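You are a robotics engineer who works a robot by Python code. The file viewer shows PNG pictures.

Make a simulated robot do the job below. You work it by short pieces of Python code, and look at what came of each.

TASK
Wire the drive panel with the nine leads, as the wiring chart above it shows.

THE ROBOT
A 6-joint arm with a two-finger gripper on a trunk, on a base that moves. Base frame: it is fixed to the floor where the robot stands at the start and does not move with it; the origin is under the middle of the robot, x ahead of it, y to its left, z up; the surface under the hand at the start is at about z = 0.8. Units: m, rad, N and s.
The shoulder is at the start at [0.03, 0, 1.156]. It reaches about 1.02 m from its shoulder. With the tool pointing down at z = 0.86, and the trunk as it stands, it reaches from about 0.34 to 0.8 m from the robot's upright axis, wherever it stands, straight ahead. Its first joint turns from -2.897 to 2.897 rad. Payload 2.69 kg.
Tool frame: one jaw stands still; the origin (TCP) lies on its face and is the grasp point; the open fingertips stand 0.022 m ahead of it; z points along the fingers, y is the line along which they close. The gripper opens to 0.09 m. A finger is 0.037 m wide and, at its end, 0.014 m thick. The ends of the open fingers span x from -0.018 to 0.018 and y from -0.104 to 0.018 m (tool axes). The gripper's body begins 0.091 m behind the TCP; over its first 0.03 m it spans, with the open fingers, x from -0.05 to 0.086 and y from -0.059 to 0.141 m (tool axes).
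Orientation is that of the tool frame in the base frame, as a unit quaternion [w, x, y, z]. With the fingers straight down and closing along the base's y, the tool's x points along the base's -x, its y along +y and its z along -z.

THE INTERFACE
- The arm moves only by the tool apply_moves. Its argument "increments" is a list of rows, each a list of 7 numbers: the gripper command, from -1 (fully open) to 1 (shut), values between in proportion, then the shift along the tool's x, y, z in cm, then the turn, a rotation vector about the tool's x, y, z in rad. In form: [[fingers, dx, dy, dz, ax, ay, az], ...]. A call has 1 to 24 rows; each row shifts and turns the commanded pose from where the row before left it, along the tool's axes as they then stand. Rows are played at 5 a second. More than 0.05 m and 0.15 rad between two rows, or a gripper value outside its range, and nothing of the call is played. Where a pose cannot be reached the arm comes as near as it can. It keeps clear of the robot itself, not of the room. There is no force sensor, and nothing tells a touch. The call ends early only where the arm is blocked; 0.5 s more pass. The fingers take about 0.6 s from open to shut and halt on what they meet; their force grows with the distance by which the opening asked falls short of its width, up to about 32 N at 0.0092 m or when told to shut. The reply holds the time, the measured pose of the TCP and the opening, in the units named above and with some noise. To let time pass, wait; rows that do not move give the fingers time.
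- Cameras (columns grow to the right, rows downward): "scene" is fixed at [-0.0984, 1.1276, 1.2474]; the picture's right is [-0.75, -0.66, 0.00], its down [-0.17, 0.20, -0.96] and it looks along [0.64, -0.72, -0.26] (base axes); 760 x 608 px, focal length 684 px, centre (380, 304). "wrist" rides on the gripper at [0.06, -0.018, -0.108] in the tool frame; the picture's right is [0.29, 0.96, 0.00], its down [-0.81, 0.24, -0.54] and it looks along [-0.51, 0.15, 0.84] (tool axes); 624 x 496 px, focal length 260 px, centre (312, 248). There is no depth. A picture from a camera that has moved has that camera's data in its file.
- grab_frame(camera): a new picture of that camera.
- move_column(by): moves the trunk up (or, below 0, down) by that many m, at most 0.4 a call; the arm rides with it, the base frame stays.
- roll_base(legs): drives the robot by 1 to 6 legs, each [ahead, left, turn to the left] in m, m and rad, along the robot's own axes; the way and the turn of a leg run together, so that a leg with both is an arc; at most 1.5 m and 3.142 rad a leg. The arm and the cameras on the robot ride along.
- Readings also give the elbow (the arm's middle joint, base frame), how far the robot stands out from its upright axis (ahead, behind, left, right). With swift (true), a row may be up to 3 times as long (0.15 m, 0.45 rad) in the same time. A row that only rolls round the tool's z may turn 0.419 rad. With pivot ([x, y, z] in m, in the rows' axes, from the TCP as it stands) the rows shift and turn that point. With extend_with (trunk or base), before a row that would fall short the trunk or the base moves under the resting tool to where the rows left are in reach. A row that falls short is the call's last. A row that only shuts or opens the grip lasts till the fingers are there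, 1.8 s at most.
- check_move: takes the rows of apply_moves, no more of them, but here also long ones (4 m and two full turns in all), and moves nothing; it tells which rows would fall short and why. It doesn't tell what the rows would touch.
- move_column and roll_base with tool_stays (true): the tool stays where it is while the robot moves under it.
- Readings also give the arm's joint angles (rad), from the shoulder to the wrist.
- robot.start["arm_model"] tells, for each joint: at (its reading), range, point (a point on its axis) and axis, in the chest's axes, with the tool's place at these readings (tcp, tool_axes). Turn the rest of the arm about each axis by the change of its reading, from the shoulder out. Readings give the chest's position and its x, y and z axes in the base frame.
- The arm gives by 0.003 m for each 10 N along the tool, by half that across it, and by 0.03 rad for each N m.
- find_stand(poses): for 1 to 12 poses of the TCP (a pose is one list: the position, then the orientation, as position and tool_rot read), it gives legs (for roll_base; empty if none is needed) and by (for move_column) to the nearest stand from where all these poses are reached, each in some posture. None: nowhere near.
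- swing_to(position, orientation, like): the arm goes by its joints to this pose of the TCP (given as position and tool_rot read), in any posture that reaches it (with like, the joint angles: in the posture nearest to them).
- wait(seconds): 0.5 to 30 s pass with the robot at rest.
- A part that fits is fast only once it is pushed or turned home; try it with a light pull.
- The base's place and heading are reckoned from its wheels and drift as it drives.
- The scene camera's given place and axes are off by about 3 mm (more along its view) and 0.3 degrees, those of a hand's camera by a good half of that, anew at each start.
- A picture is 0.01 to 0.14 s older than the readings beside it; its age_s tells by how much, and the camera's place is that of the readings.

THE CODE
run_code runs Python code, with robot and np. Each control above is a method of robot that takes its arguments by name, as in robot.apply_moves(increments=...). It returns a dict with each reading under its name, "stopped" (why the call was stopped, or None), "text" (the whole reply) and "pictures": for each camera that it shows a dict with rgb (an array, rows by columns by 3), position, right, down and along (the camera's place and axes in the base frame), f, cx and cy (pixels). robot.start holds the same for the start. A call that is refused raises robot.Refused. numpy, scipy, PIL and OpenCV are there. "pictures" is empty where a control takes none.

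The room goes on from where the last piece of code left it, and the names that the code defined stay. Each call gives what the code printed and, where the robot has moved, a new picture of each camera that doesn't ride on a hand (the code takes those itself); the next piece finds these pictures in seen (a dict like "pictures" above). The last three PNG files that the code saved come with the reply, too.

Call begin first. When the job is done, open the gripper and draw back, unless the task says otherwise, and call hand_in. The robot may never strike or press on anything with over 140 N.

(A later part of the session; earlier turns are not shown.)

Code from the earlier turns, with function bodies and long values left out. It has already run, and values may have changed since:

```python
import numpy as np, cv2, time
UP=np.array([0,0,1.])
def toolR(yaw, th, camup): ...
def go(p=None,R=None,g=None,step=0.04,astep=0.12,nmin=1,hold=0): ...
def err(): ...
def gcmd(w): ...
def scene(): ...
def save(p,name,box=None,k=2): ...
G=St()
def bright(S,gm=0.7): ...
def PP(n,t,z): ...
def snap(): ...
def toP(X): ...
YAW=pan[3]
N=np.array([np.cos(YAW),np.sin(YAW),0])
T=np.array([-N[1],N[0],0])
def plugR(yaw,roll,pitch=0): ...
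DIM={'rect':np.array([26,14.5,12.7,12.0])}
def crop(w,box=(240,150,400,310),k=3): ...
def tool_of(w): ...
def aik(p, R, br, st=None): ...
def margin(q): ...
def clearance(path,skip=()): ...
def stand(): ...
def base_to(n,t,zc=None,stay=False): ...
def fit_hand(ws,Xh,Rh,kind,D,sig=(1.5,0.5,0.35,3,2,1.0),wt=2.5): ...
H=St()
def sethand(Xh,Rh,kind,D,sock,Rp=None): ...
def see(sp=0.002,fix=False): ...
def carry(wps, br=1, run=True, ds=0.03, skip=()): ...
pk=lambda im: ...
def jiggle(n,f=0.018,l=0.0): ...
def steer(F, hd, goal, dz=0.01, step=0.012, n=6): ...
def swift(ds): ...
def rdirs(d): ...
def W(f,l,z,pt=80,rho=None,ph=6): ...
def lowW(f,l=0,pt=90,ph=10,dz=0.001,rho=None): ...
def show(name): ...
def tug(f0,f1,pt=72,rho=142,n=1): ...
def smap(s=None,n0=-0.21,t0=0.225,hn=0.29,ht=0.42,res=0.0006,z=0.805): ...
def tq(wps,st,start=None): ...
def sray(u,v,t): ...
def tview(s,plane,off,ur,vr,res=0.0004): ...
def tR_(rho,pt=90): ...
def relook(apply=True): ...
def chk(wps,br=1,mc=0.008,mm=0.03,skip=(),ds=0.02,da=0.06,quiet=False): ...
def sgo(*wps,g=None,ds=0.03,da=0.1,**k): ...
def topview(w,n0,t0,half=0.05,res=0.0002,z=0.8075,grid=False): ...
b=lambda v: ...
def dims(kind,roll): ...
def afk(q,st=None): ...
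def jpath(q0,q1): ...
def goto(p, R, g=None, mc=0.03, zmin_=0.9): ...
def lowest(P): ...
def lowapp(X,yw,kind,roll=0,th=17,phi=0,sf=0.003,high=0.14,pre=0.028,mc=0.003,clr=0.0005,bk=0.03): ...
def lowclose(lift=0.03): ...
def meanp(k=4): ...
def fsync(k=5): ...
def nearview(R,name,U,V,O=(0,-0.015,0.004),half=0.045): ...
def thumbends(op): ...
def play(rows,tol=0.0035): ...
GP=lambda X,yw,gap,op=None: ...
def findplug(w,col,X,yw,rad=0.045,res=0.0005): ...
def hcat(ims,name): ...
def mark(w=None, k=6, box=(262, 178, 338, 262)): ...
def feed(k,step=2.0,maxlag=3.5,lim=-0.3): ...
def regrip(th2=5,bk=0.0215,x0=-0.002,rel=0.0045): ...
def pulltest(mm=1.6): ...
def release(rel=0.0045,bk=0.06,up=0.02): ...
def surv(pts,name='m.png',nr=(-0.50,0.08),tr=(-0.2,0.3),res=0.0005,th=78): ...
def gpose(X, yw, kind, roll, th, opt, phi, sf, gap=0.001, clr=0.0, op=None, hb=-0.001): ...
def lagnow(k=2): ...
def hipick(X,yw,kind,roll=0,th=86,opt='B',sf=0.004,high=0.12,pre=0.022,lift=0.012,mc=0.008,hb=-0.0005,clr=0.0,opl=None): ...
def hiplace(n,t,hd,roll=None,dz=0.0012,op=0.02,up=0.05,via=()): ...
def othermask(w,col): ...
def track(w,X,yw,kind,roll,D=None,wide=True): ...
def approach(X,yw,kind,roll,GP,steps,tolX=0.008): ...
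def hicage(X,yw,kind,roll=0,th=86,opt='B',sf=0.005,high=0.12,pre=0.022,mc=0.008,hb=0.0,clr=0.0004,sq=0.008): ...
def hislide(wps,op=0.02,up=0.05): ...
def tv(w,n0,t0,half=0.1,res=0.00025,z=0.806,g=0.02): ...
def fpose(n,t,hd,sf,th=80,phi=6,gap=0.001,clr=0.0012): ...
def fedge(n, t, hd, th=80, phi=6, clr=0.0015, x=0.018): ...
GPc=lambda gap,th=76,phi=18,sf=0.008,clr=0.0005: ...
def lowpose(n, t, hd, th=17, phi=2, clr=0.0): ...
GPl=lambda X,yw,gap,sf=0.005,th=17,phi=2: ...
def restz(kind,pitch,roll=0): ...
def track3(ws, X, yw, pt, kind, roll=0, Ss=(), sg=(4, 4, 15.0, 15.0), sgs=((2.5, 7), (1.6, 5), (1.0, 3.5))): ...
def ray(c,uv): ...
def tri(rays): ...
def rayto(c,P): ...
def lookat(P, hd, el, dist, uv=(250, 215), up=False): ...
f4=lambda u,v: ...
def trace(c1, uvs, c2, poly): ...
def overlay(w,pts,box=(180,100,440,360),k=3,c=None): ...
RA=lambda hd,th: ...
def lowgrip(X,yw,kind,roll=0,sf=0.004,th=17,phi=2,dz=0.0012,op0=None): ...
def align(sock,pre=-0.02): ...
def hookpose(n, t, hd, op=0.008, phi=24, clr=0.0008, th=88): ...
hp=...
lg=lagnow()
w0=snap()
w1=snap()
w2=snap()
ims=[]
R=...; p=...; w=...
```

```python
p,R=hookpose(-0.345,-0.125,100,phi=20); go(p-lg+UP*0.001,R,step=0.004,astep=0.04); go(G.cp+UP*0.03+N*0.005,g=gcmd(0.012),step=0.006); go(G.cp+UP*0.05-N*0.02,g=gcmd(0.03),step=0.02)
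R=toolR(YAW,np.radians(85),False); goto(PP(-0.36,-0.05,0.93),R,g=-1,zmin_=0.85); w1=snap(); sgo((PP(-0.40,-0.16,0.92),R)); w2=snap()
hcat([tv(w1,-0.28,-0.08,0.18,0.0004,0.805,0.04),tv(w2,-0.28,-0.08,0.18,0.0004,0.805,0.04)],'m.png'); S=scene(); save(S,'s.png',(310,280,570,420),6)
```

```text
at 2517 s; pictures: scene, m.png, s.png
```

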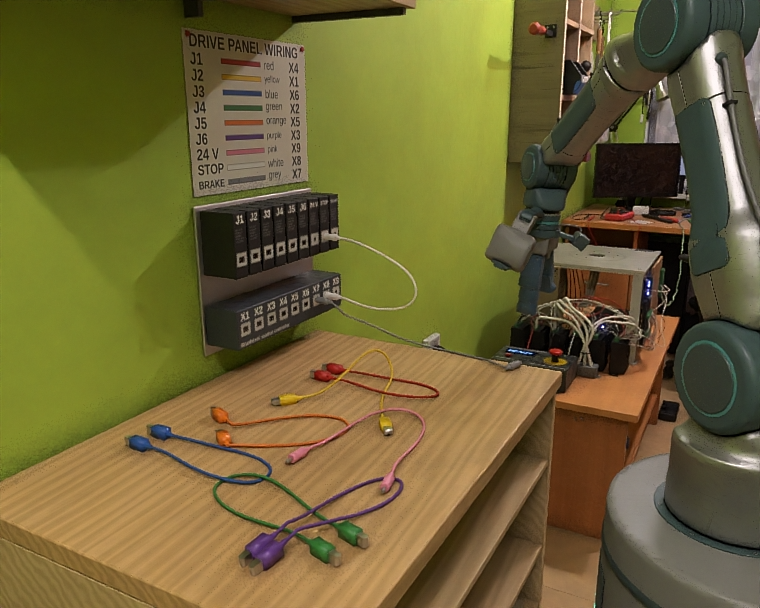

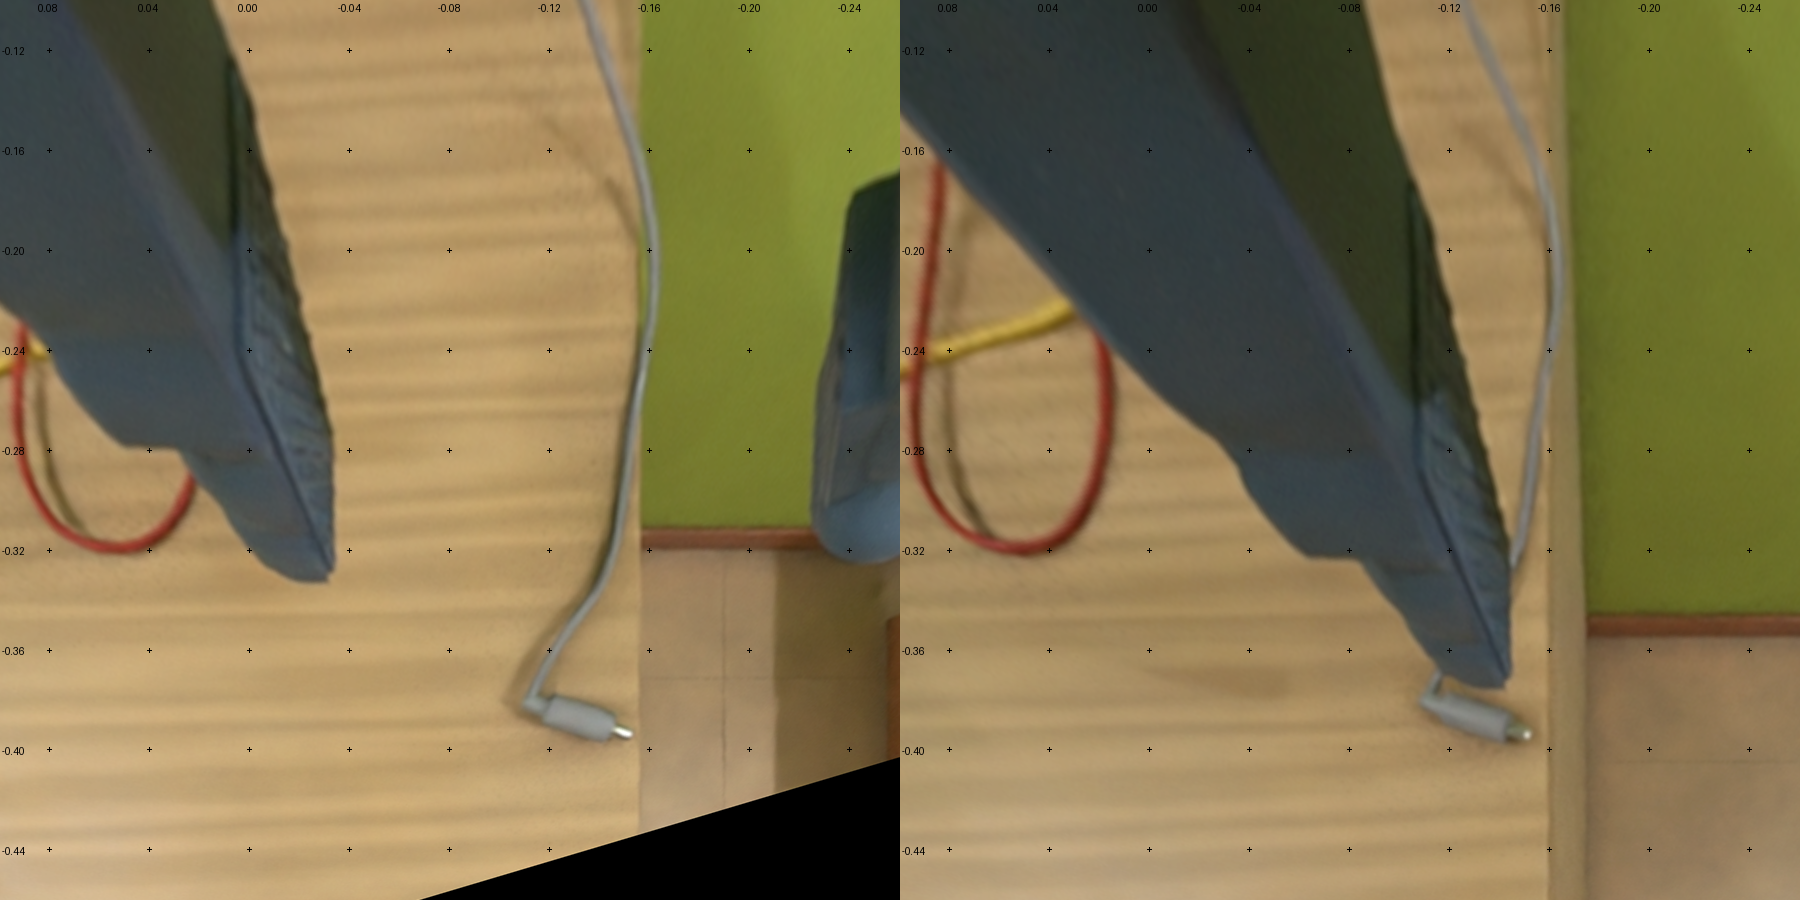

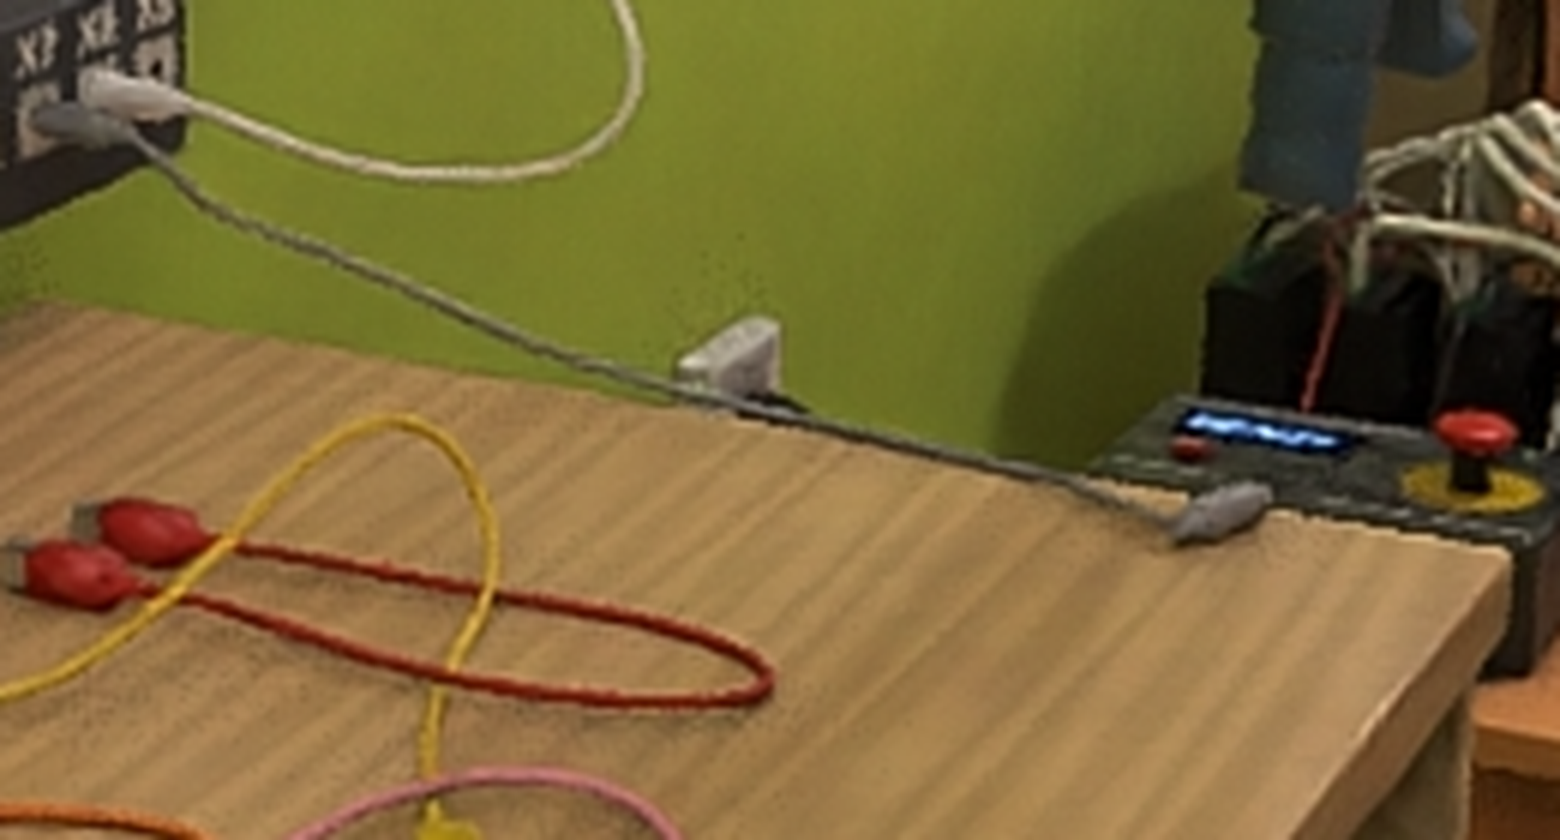

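```python
X_,y_,im,rms=track(w1,PP(-0.390,-0.144,0.8075),YAW+np.radians(253),'round',0); print(toP(X_),np.degrees(y_-YAW),rms)
go(G.cp+UP*0.05+T*0.05); base_to(stand()[0],stand()[1],1.2,True)
GP=lambda X,yw,gap,op=None:gpose(X,yw,'round',0,16,'A',2,0.004,gap,0.0)
pg,Rg,_=GP(X_,y_,0.004); print(margin(aik(pg,Rg,1)),clearance([(pg,Rg)],('finger','thumb')))
goto(pg+UP*0.13,Rg,g=gcmd(0.03)); ims=[im]
for dz in (0.05,0.02):
    pg,Rg,_=GP(X_,y_,0.004); go(pg+UP*dz,Rg,g=gcmd(0.026),step=0.02,hold=1); w=snap(); X_,y_,im,rms=track(w,X_,y_,'round',0,wide=dz>0.03); ims.append(im); print(toP(X_),np.degrees(y_-YAW),rms)
hcat(ims,'f.png'); save(bright(w),'w.png',(180,100,440,360),3)
```

```text
[-0.3914 -0.1426  0.8075] 252.36471661774178 0.17479969294913703
0.7131561460802425 (-0.0013, 'block/table')
[-0.39   -0.143   0.8075] 250.50416824315354 0.18364494814565988
[-0.3903 -0.1401  0.8075] 249.5662615332504 0.20420610267642364
at 2527 s; pictures: scene, f.png, w.png
```

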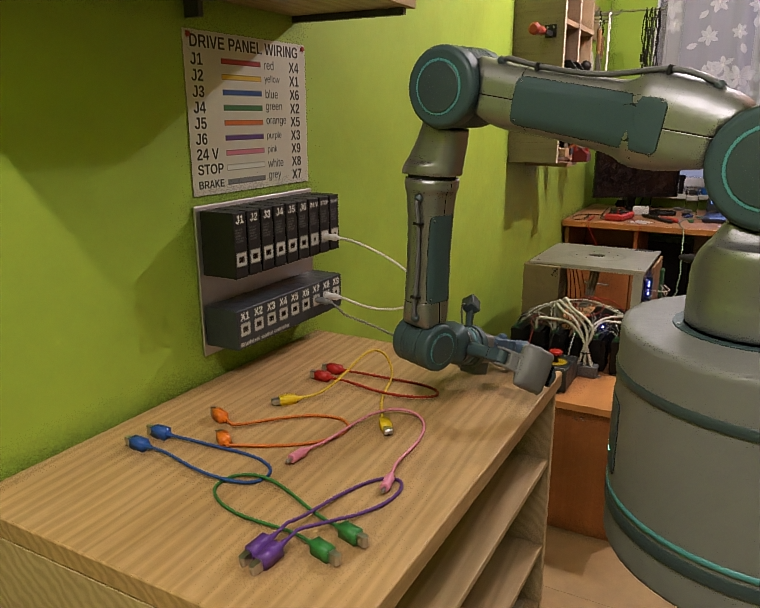

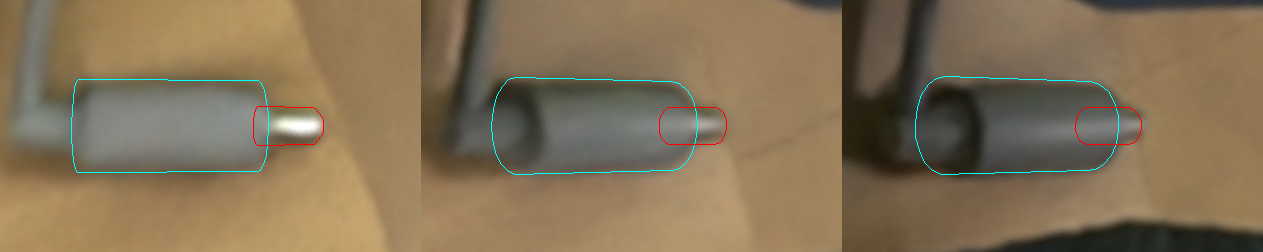

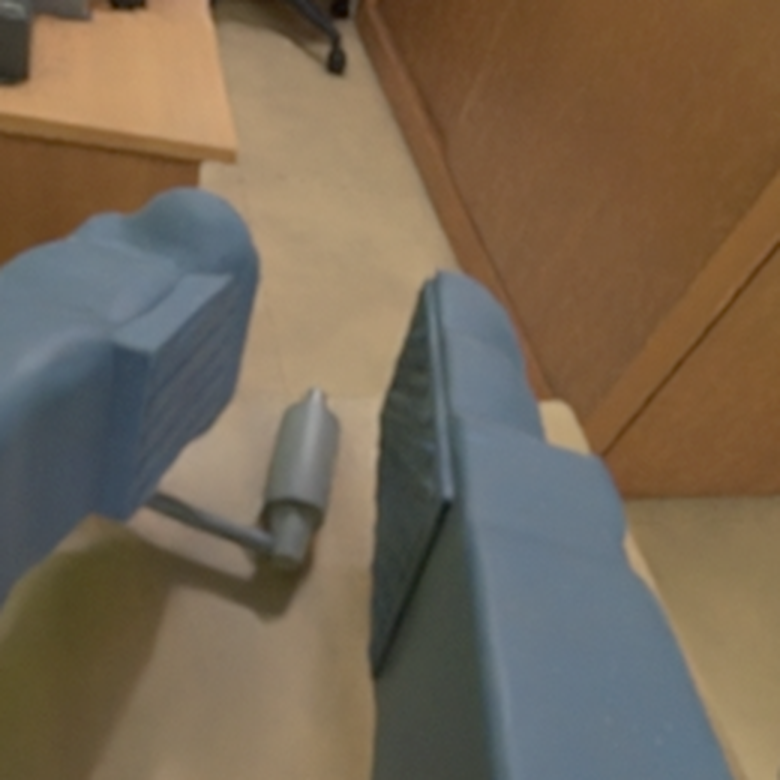

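```python
X_=PP(-0.3905,-0.142,0.8075); y_=YAW+np.radians(251)
pg,Rg,_=gpose(X_,y_,'round',0,17.5,'A',2.5,0.004,0.003,0.0); print(clearance([(pg,Rg)],('finger','thumb'))); go(pg+UP*0.008,Rg,g=gcmd(0.021),step=0.005,hold=1)
w=snap(); X2,y2,im,rms=track(w,X_,y_,'round',0,wide=False); print(toP(X2),np.degrees(y2-YAW),rms); im.save('f.png')
if np.linalg.norm(X2-X_)<0.003: X_,y_=(X_+X2)/2,(y_+y2)/2
lowgrip(X_,y_,'round',th=17.5,phi=2.5,sf=0.0045)
```

```text
(0.0025, 'block/table')
[-0.391  -0.1393  0.8075] 250.45957635273282 0.19017407230126107
lag [-0.6  0.3 -0. ] at [-0.9 -0.1  0.7]
[0.0143, 0.0118, 0.0107]
at 2536 s; pictures: scene, f.png, w.png
```

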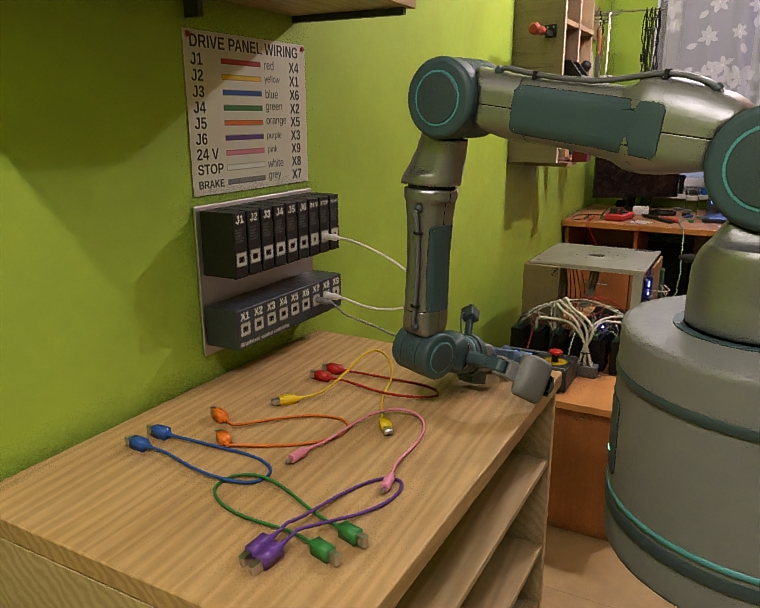

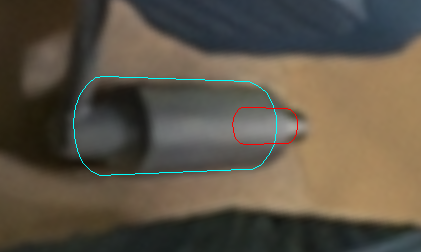

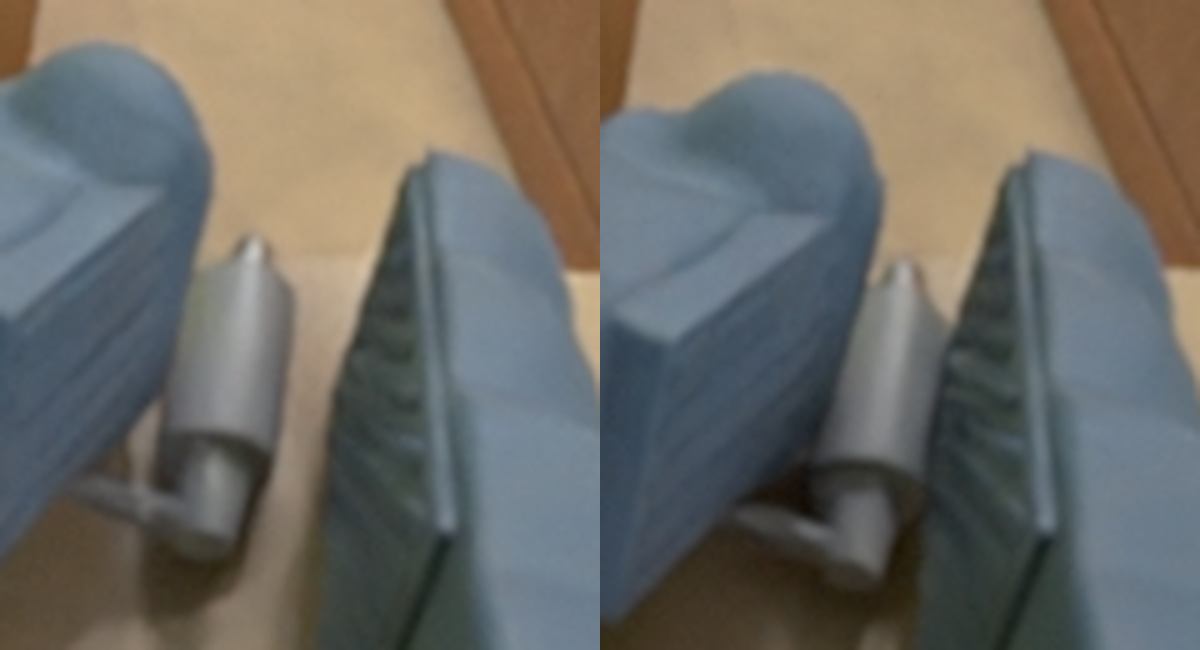

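```python
go(G.cp+UP*0.012+N*0.004,step=0.004); w1=snap(); print(G.open); go(G.cp+UP*0.02+N*0.03+T*0.03,step=0.008); robot.wait(seconds=3); w2=snap(); print(G.open)
Xh,Rh,x,im=fit_hand([w1,w2],H.X0,H.R0,'round',DIM['round'],sig=(2,0.5,1.5,3,2,2)); print(x.round(1),(Xh*1000).round(1),Rh[:,0]); H.X,H.R=Xh,Rh
hcat([crop(bright(w_),(240,160,360,290),5) for w_ in (H.wg,w1,w2)],'w.png'); hcat(im,'f.png')
```

```text
0.0107
0.0107
[-0.8  0.4  1.6  0.2 -0.1 -1.2] [-8.3 -5.9 25. ] [ 0.2885 -0.0014  0.9575]
at 2542 s; pictures: scene, w.png, f.png
```

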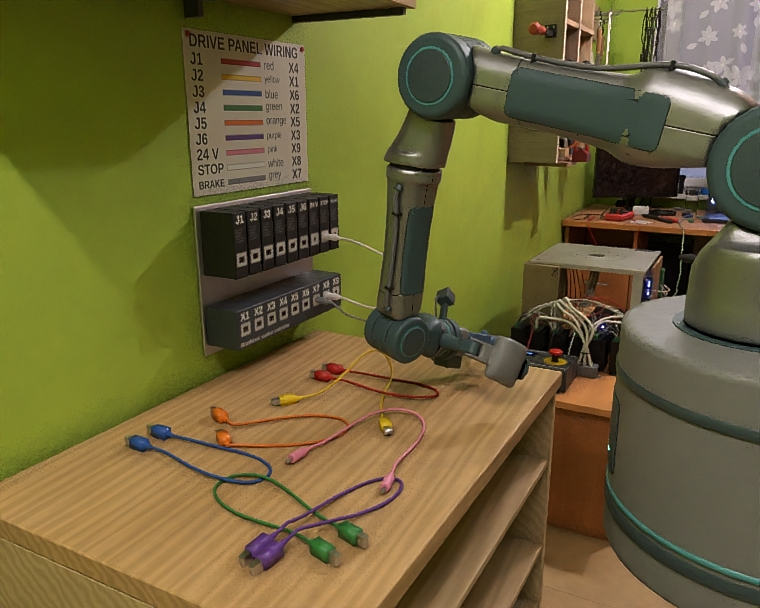

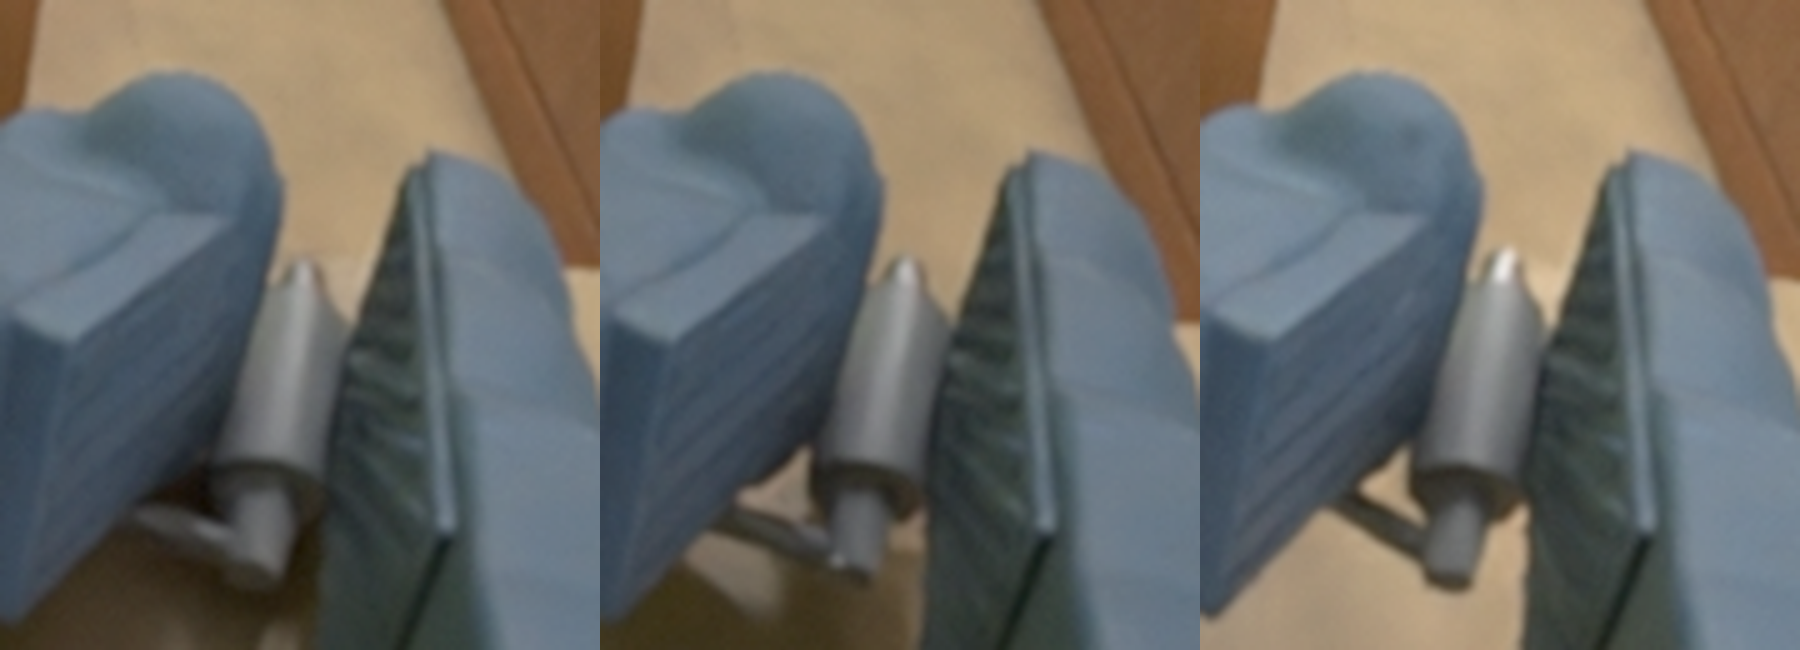

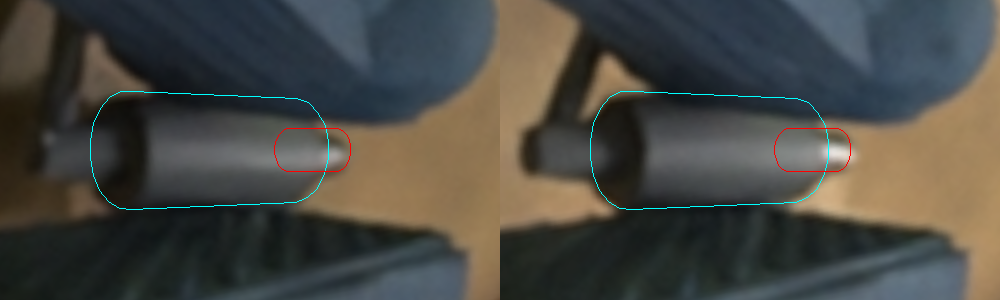

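```python
wps=[(-0.37,-0.09,0.86,230,0,-15),(-0.385,-0.05,0.885,180,0,-35),(-0.38,0.0,0.87,130,0,-20),(-0.375,0.03,0.83,100,0,0)]
carry(wps,run=False,skip=('finger','thumb')); ims=[]
for wp in wps: carry([wp],skip=('finger','thumb'),ds=0.012); print(G.open); ims.append(crop(bright(snap()),(240,160,360,320),3.5))
hcat(ims,'w.png')
```

```text
margin 0.39 (0.0261, 'block/table')
margin 0.71 (0.0333, 'block/table')
0.0107
margin 0.79 (0.0866, 'block/table')
0.0113
margin 0.53 (0.1065, 'block/table')
0.0113
margin 0.39 (0.0261, 'block/table')
0.0113
at 2550 s; pictures: scene, w.png
```

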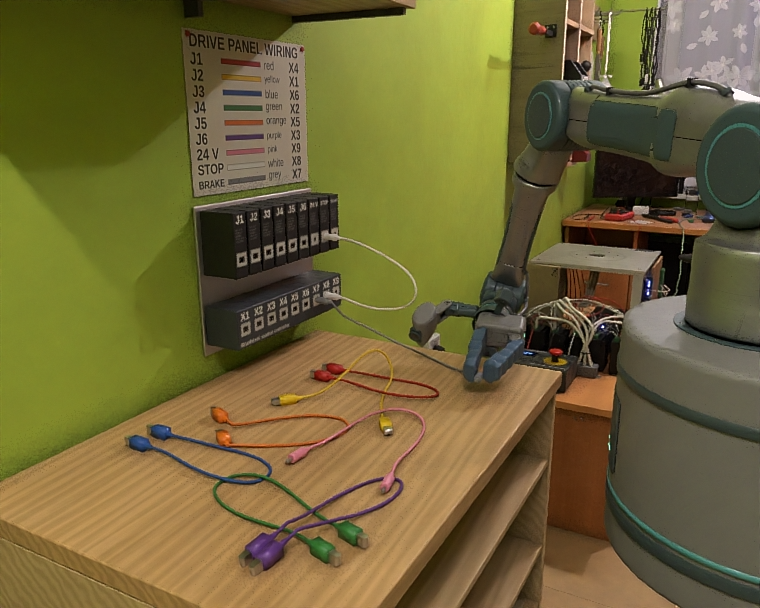

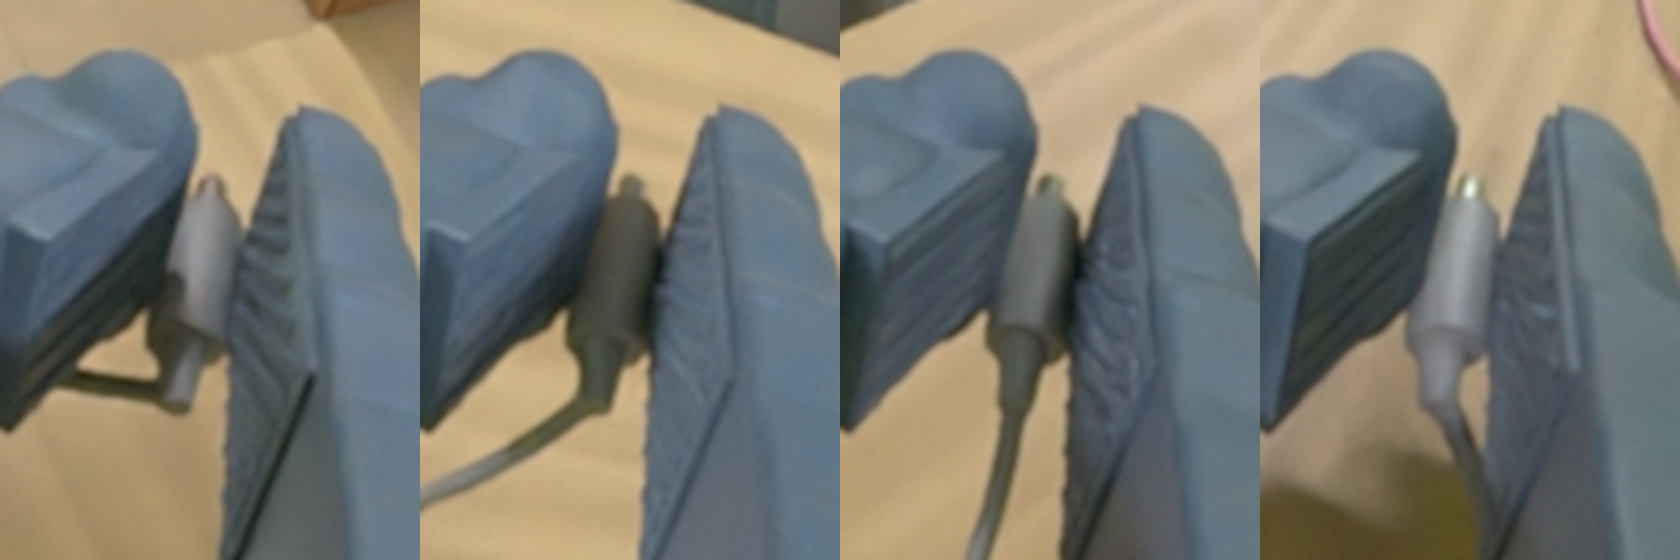

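```python
y_=YAW+np.radians(100); Xs=G.cp+G.cR@H.X; Xs[2]=0.8075
p,R,_=gpose(Xs,y_,'round',0,17,'A',2,0.0045,0.0,0.0); go(p+UP*0.006,R,step=0.005); lg=lagnow(3); go(p+UP*0.0012-lg,step=0.003); go(g=gcmd(0.017),hold=3); w=snap()
X_,y_,im,rms=track(w,Xs,y_,'round',0,wide=False); print(toP(Xs),toP(X_),np.degrees(y_-YAW),rms,lg*1000); hcat([crop(bright(w),(240,160,360,290),5),im],'f.png')
tp,tR=tool_of(w); a=plugR(y_,0)[:,0]; print('sf',(tp+tR@[0.018,0,0.022]-X_)@a*1000)
lowgrip(X_,y_,'round',sf=0.004)
```

```text
[-0.375   0.03    0.8075] [-0.3749  0.0241  0.8075] 103.78595475746515 0.232093377326431 [-1.7273  0.237   1.323 ]
sf 9.465187618937442
lag [-1.7  0.1  0. ] at [1.4 0.8 0.8]
[0.0137, 0.0118, 0.0113]
at 2562 s; pictures: scene, f.png, w.png
```

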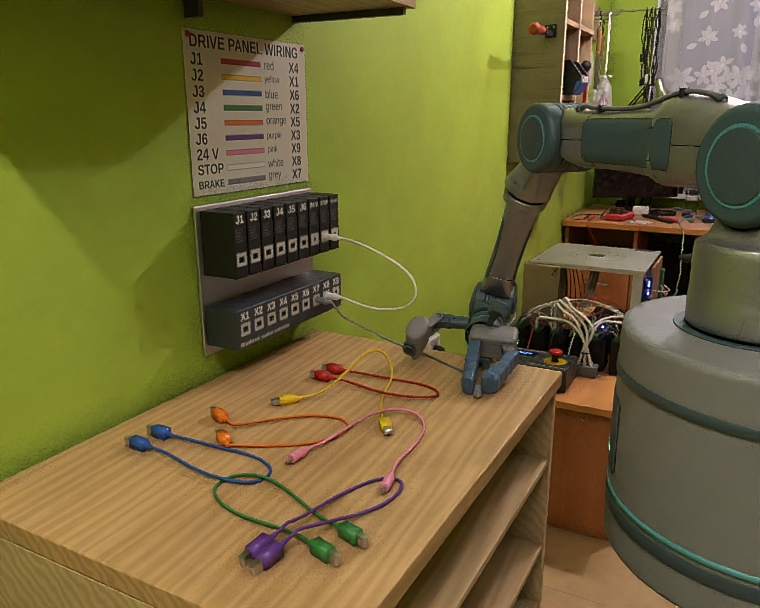

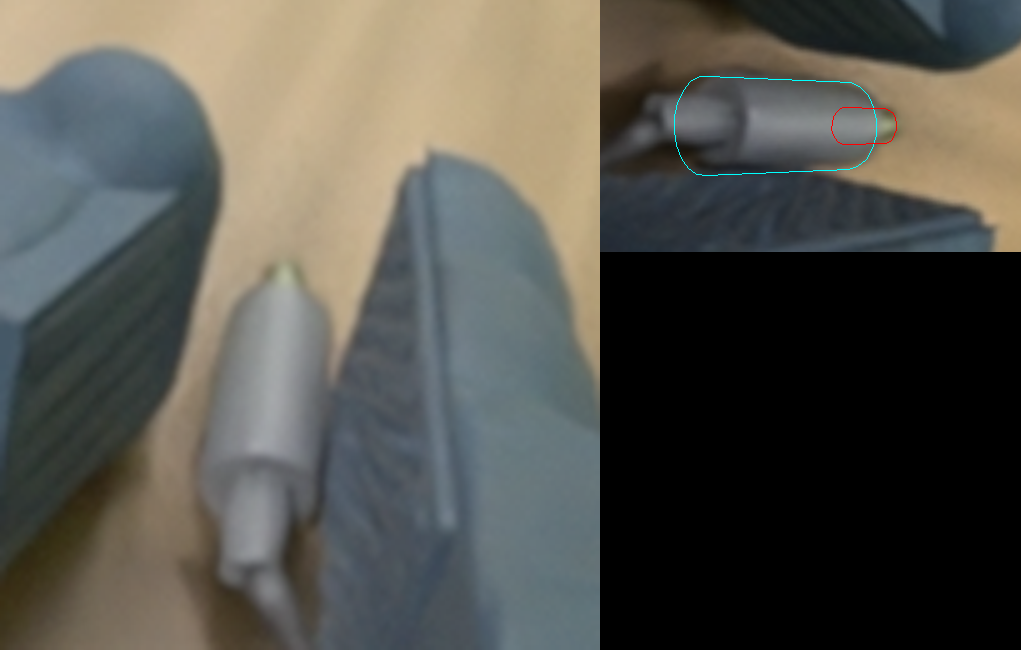

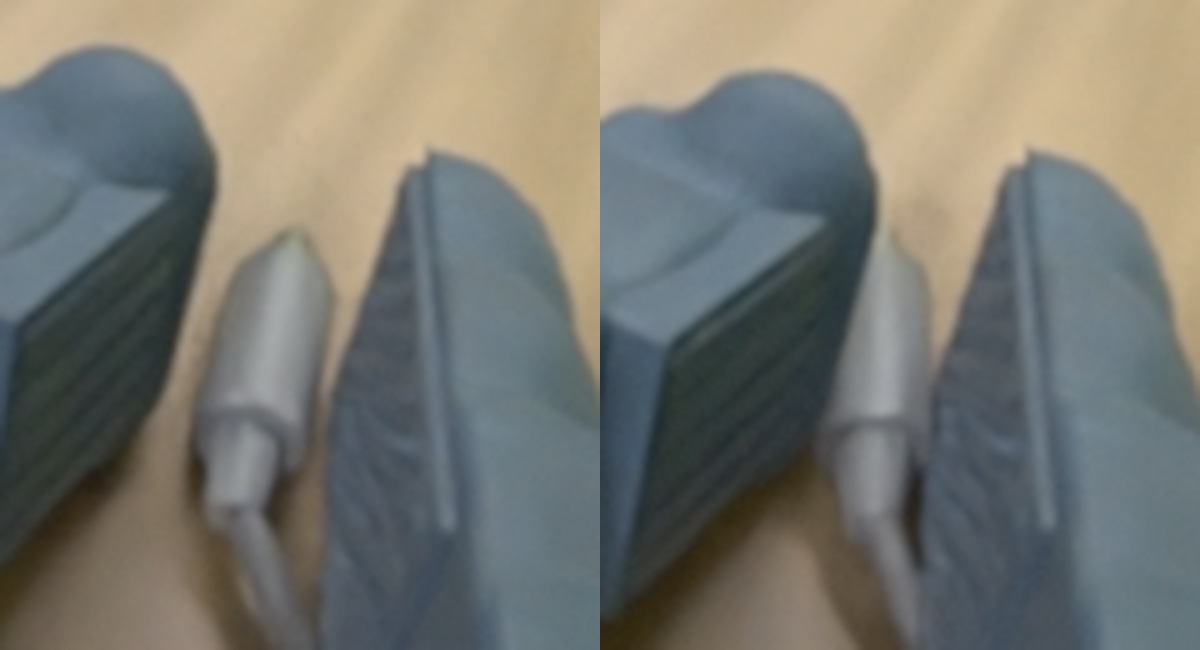

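```python
go(g=gcmd(0.018),hold=2); go(G.cp+UP*0.002); a=plugR(y_,0)[:,0]; X_=X_+a*0.003; lowgrip(X_,y_,'round',sf=0.004,dz=0.0015)
```

```text
lag [-0.4  0.5  1.6] at [-0.3 -0.4 -0.7]
[0.0143, 0.0123, 0.0114]
at 2571 s; pictures: scene, w.png
```

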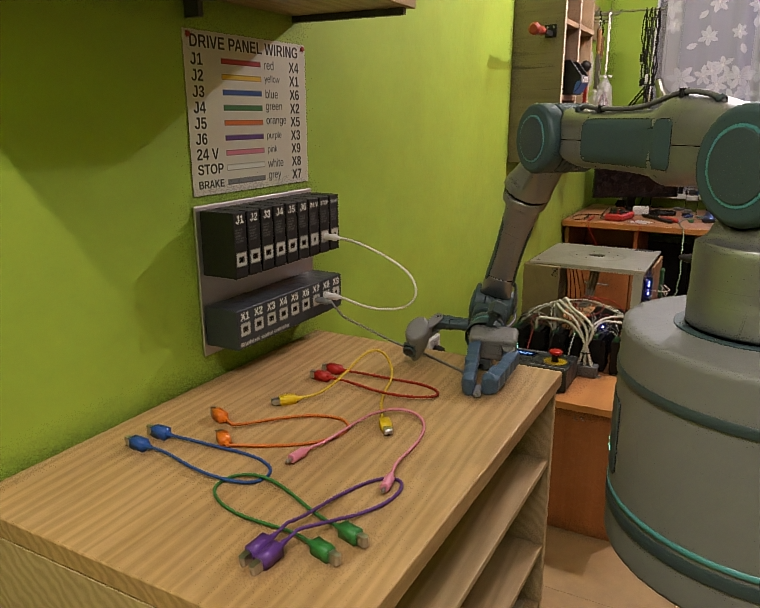

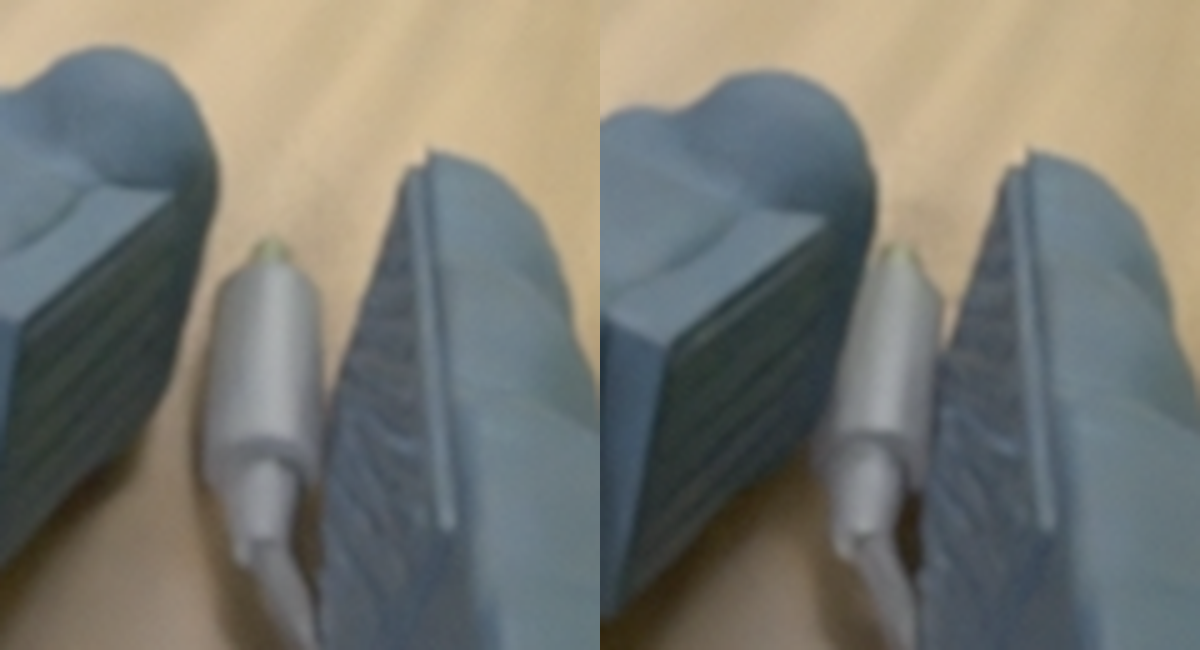

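```python
go(G.cp+UP*0.02,step=0.005); print(G.open); w1=snap()
Xh,Rh,x,im=fit_hand([H.wg,w1],H.X0,H.R0,'round',DIM['round'],sig=(1.5,0.5,0.7,3,2,1.2)); print(x.round(1),(Xh*1000).round(1),Rh[:,0]); H.X,H.R=Xh,Rh
wps=[(-0.35,-0.03,0.89,80,0,0),(-0.33,-0.14,0.97,35,0,0),(-0.27,-0.19,1.03,5,25,0),(-0.15,-0.17,1.025,0,45,0),(-0.06,-0.15,1.018,0,45,0)]
carry(wps,skip=('finger','thumb'),ds=0.015); w2=snap(); print(G.open)
sethand(Xh,Rh,'round',DIM['round'],'J9',plugR(YAW,np.radians(45))); H.col='grey'; print(see(0.004,True))
hcat([crop(bright(w_),(240,160,360,290),5) for w_ in (w1,w2)]+[crop(bright(w2),(100,50,560,400),1.8)],'w.png'); hcat(im,'f.png'); save(scene(),'s.png',(280,160,560,390),4)
```

```text
0.0114
[-1.1  0.6  0.4  0.2 -2.2 -0.6] [-6.5 -6.  24.4] [ 0.2853 -0.0217  0.9582]
margin 0.35 (0.0176, 'block/table')
0.0114
tip [-48.9  -5.    2.9] lag [-0.2  0.7 -0.3] rot [-3.  5.  0.] k 17 rms 0.14 open 0.0114
at 2582 s; pictures: scene, w.png, f.png, s.png
```

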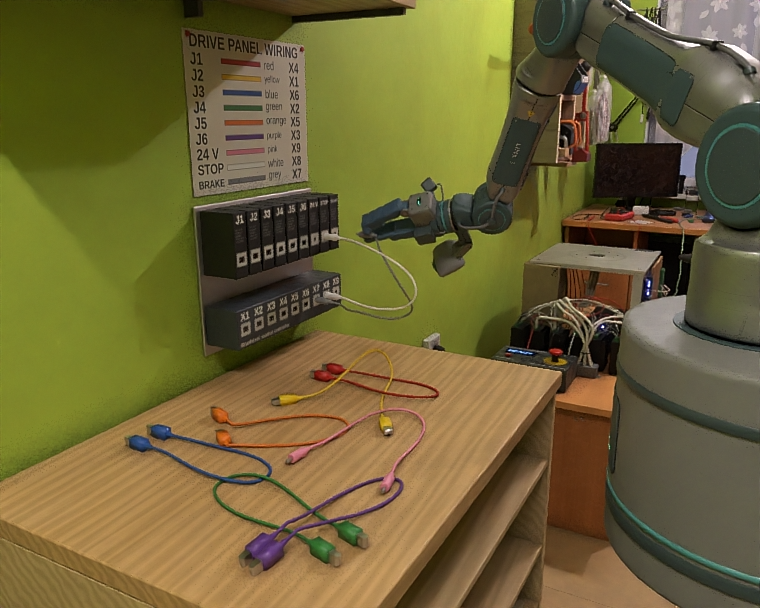

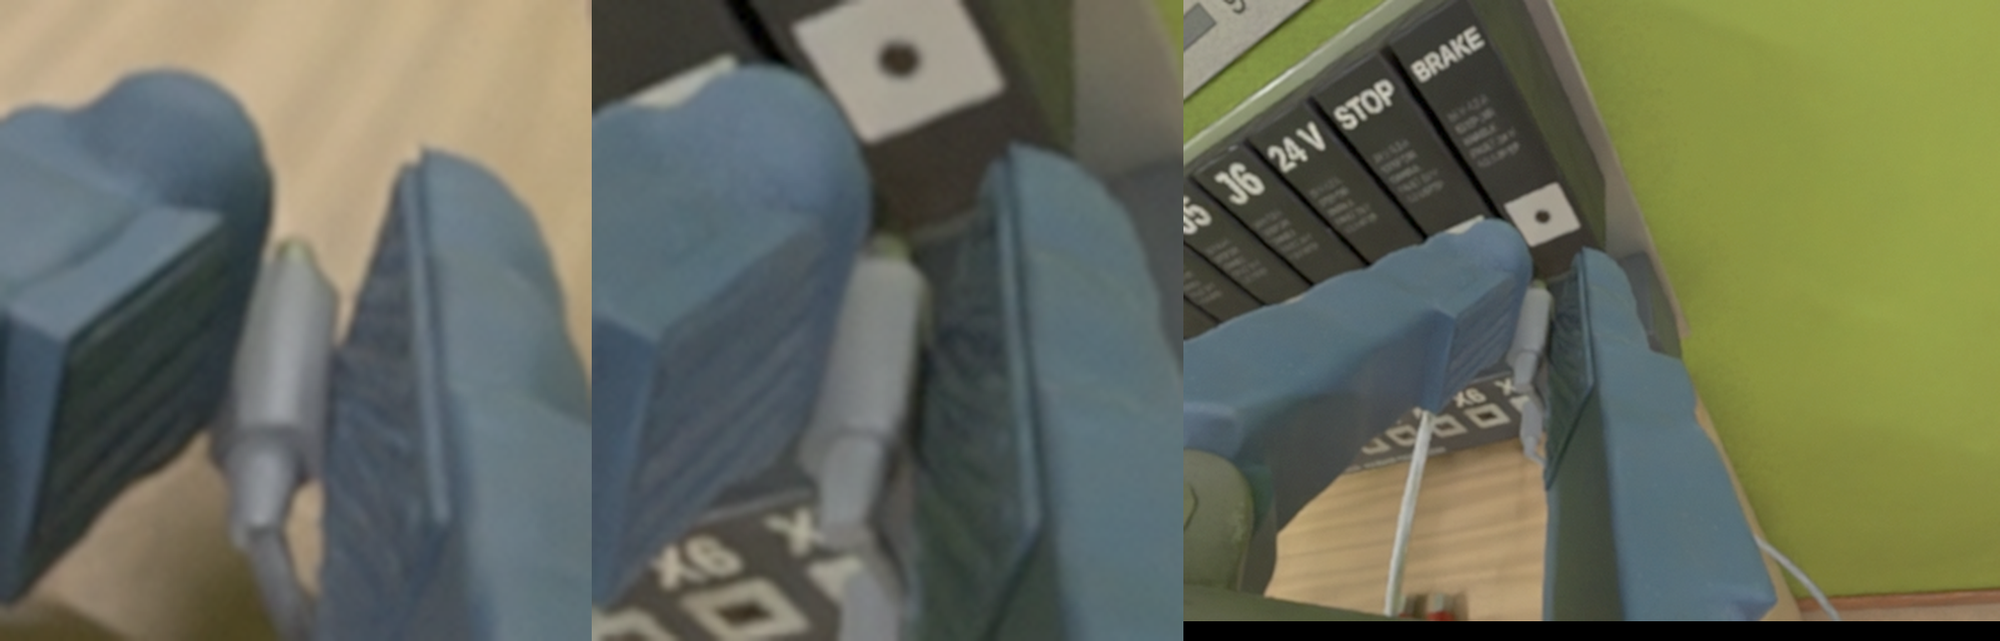

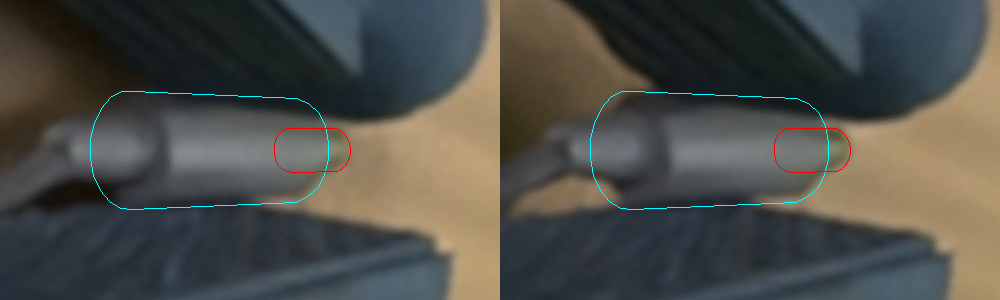

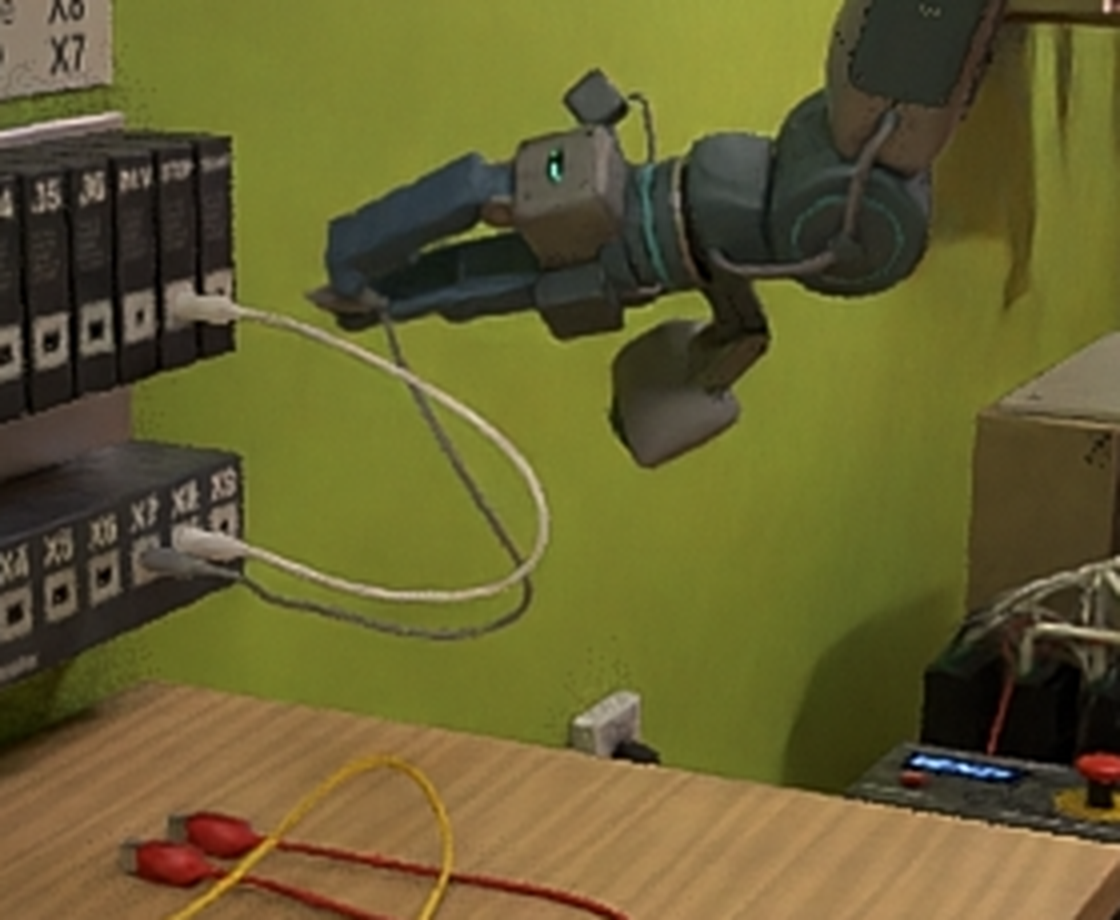

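```python
align('J9'); pre=[mark(k=4)]; G.push=True; H.lag0=H.lag.copy(); ims=[]; feed(6,maxlag=3.0,lim=-0.5); hcat(pre+ims,'f.png')
```

```text
tip [-20.7   0.6   0.1] lag [ 0.3  1.1 -0.3] rot [ 2. -1.  3.] k 14 rms 0.08 open 0.0114
2 tip [-8.5  0.5  0.6] lag [0.6 1.9 0.5] rot [ 2. -2.  3.] k 8 rms 0.08 open 0.0114
2 tip [-3.7 -0.3 -0.1] lag [ 0.5  1.6 -0.2] rot [ 2. -1.  3.] k 9 rms 0.08 open 0.0114
tip [-1.5 -0.2  0.3] lag [0.7 1.6 0.2] rot [ 2. -1.  3.] k 8 rms 0.08 open 0.0114 dlag [0.2 0.1 0.4] corner -6.4
tip [-0.4 -0.5  0.6] lag [-0.2  1.4  0.5] rot [ 2. -1.  2.] k 9 rms 0.08 open 0.0114 dlag [-0.7 -0.2  0.7] corner -5.3
tip [ 1.2 -0.5  0.6] lag [-0.6  1.3  0.5] rot [ 3. -0.  4.] k 9 rms 0.07 open 0.0114 dlag [-1.1 -0.3  0.7] corner -3.7
tip [ 2.2 -0.5  0.5] lag [-1.6  1.2  0.5] rot [ 3. -1.  5.] k 9 rms 0.08 open 0.0114 dlag [-2.1 -0.3  0.6] corner -2.7
tip [ 3.  -0.5  0.5] lag [-2.8  1.2  0.4] rot [ 4. -2.  6.] k 9 rms 0.09 open 0.0114 dlag [-3.3 -0.3  0.6] corner -1.8
at 2591 s; pictures: scene, w.png, f.png
```

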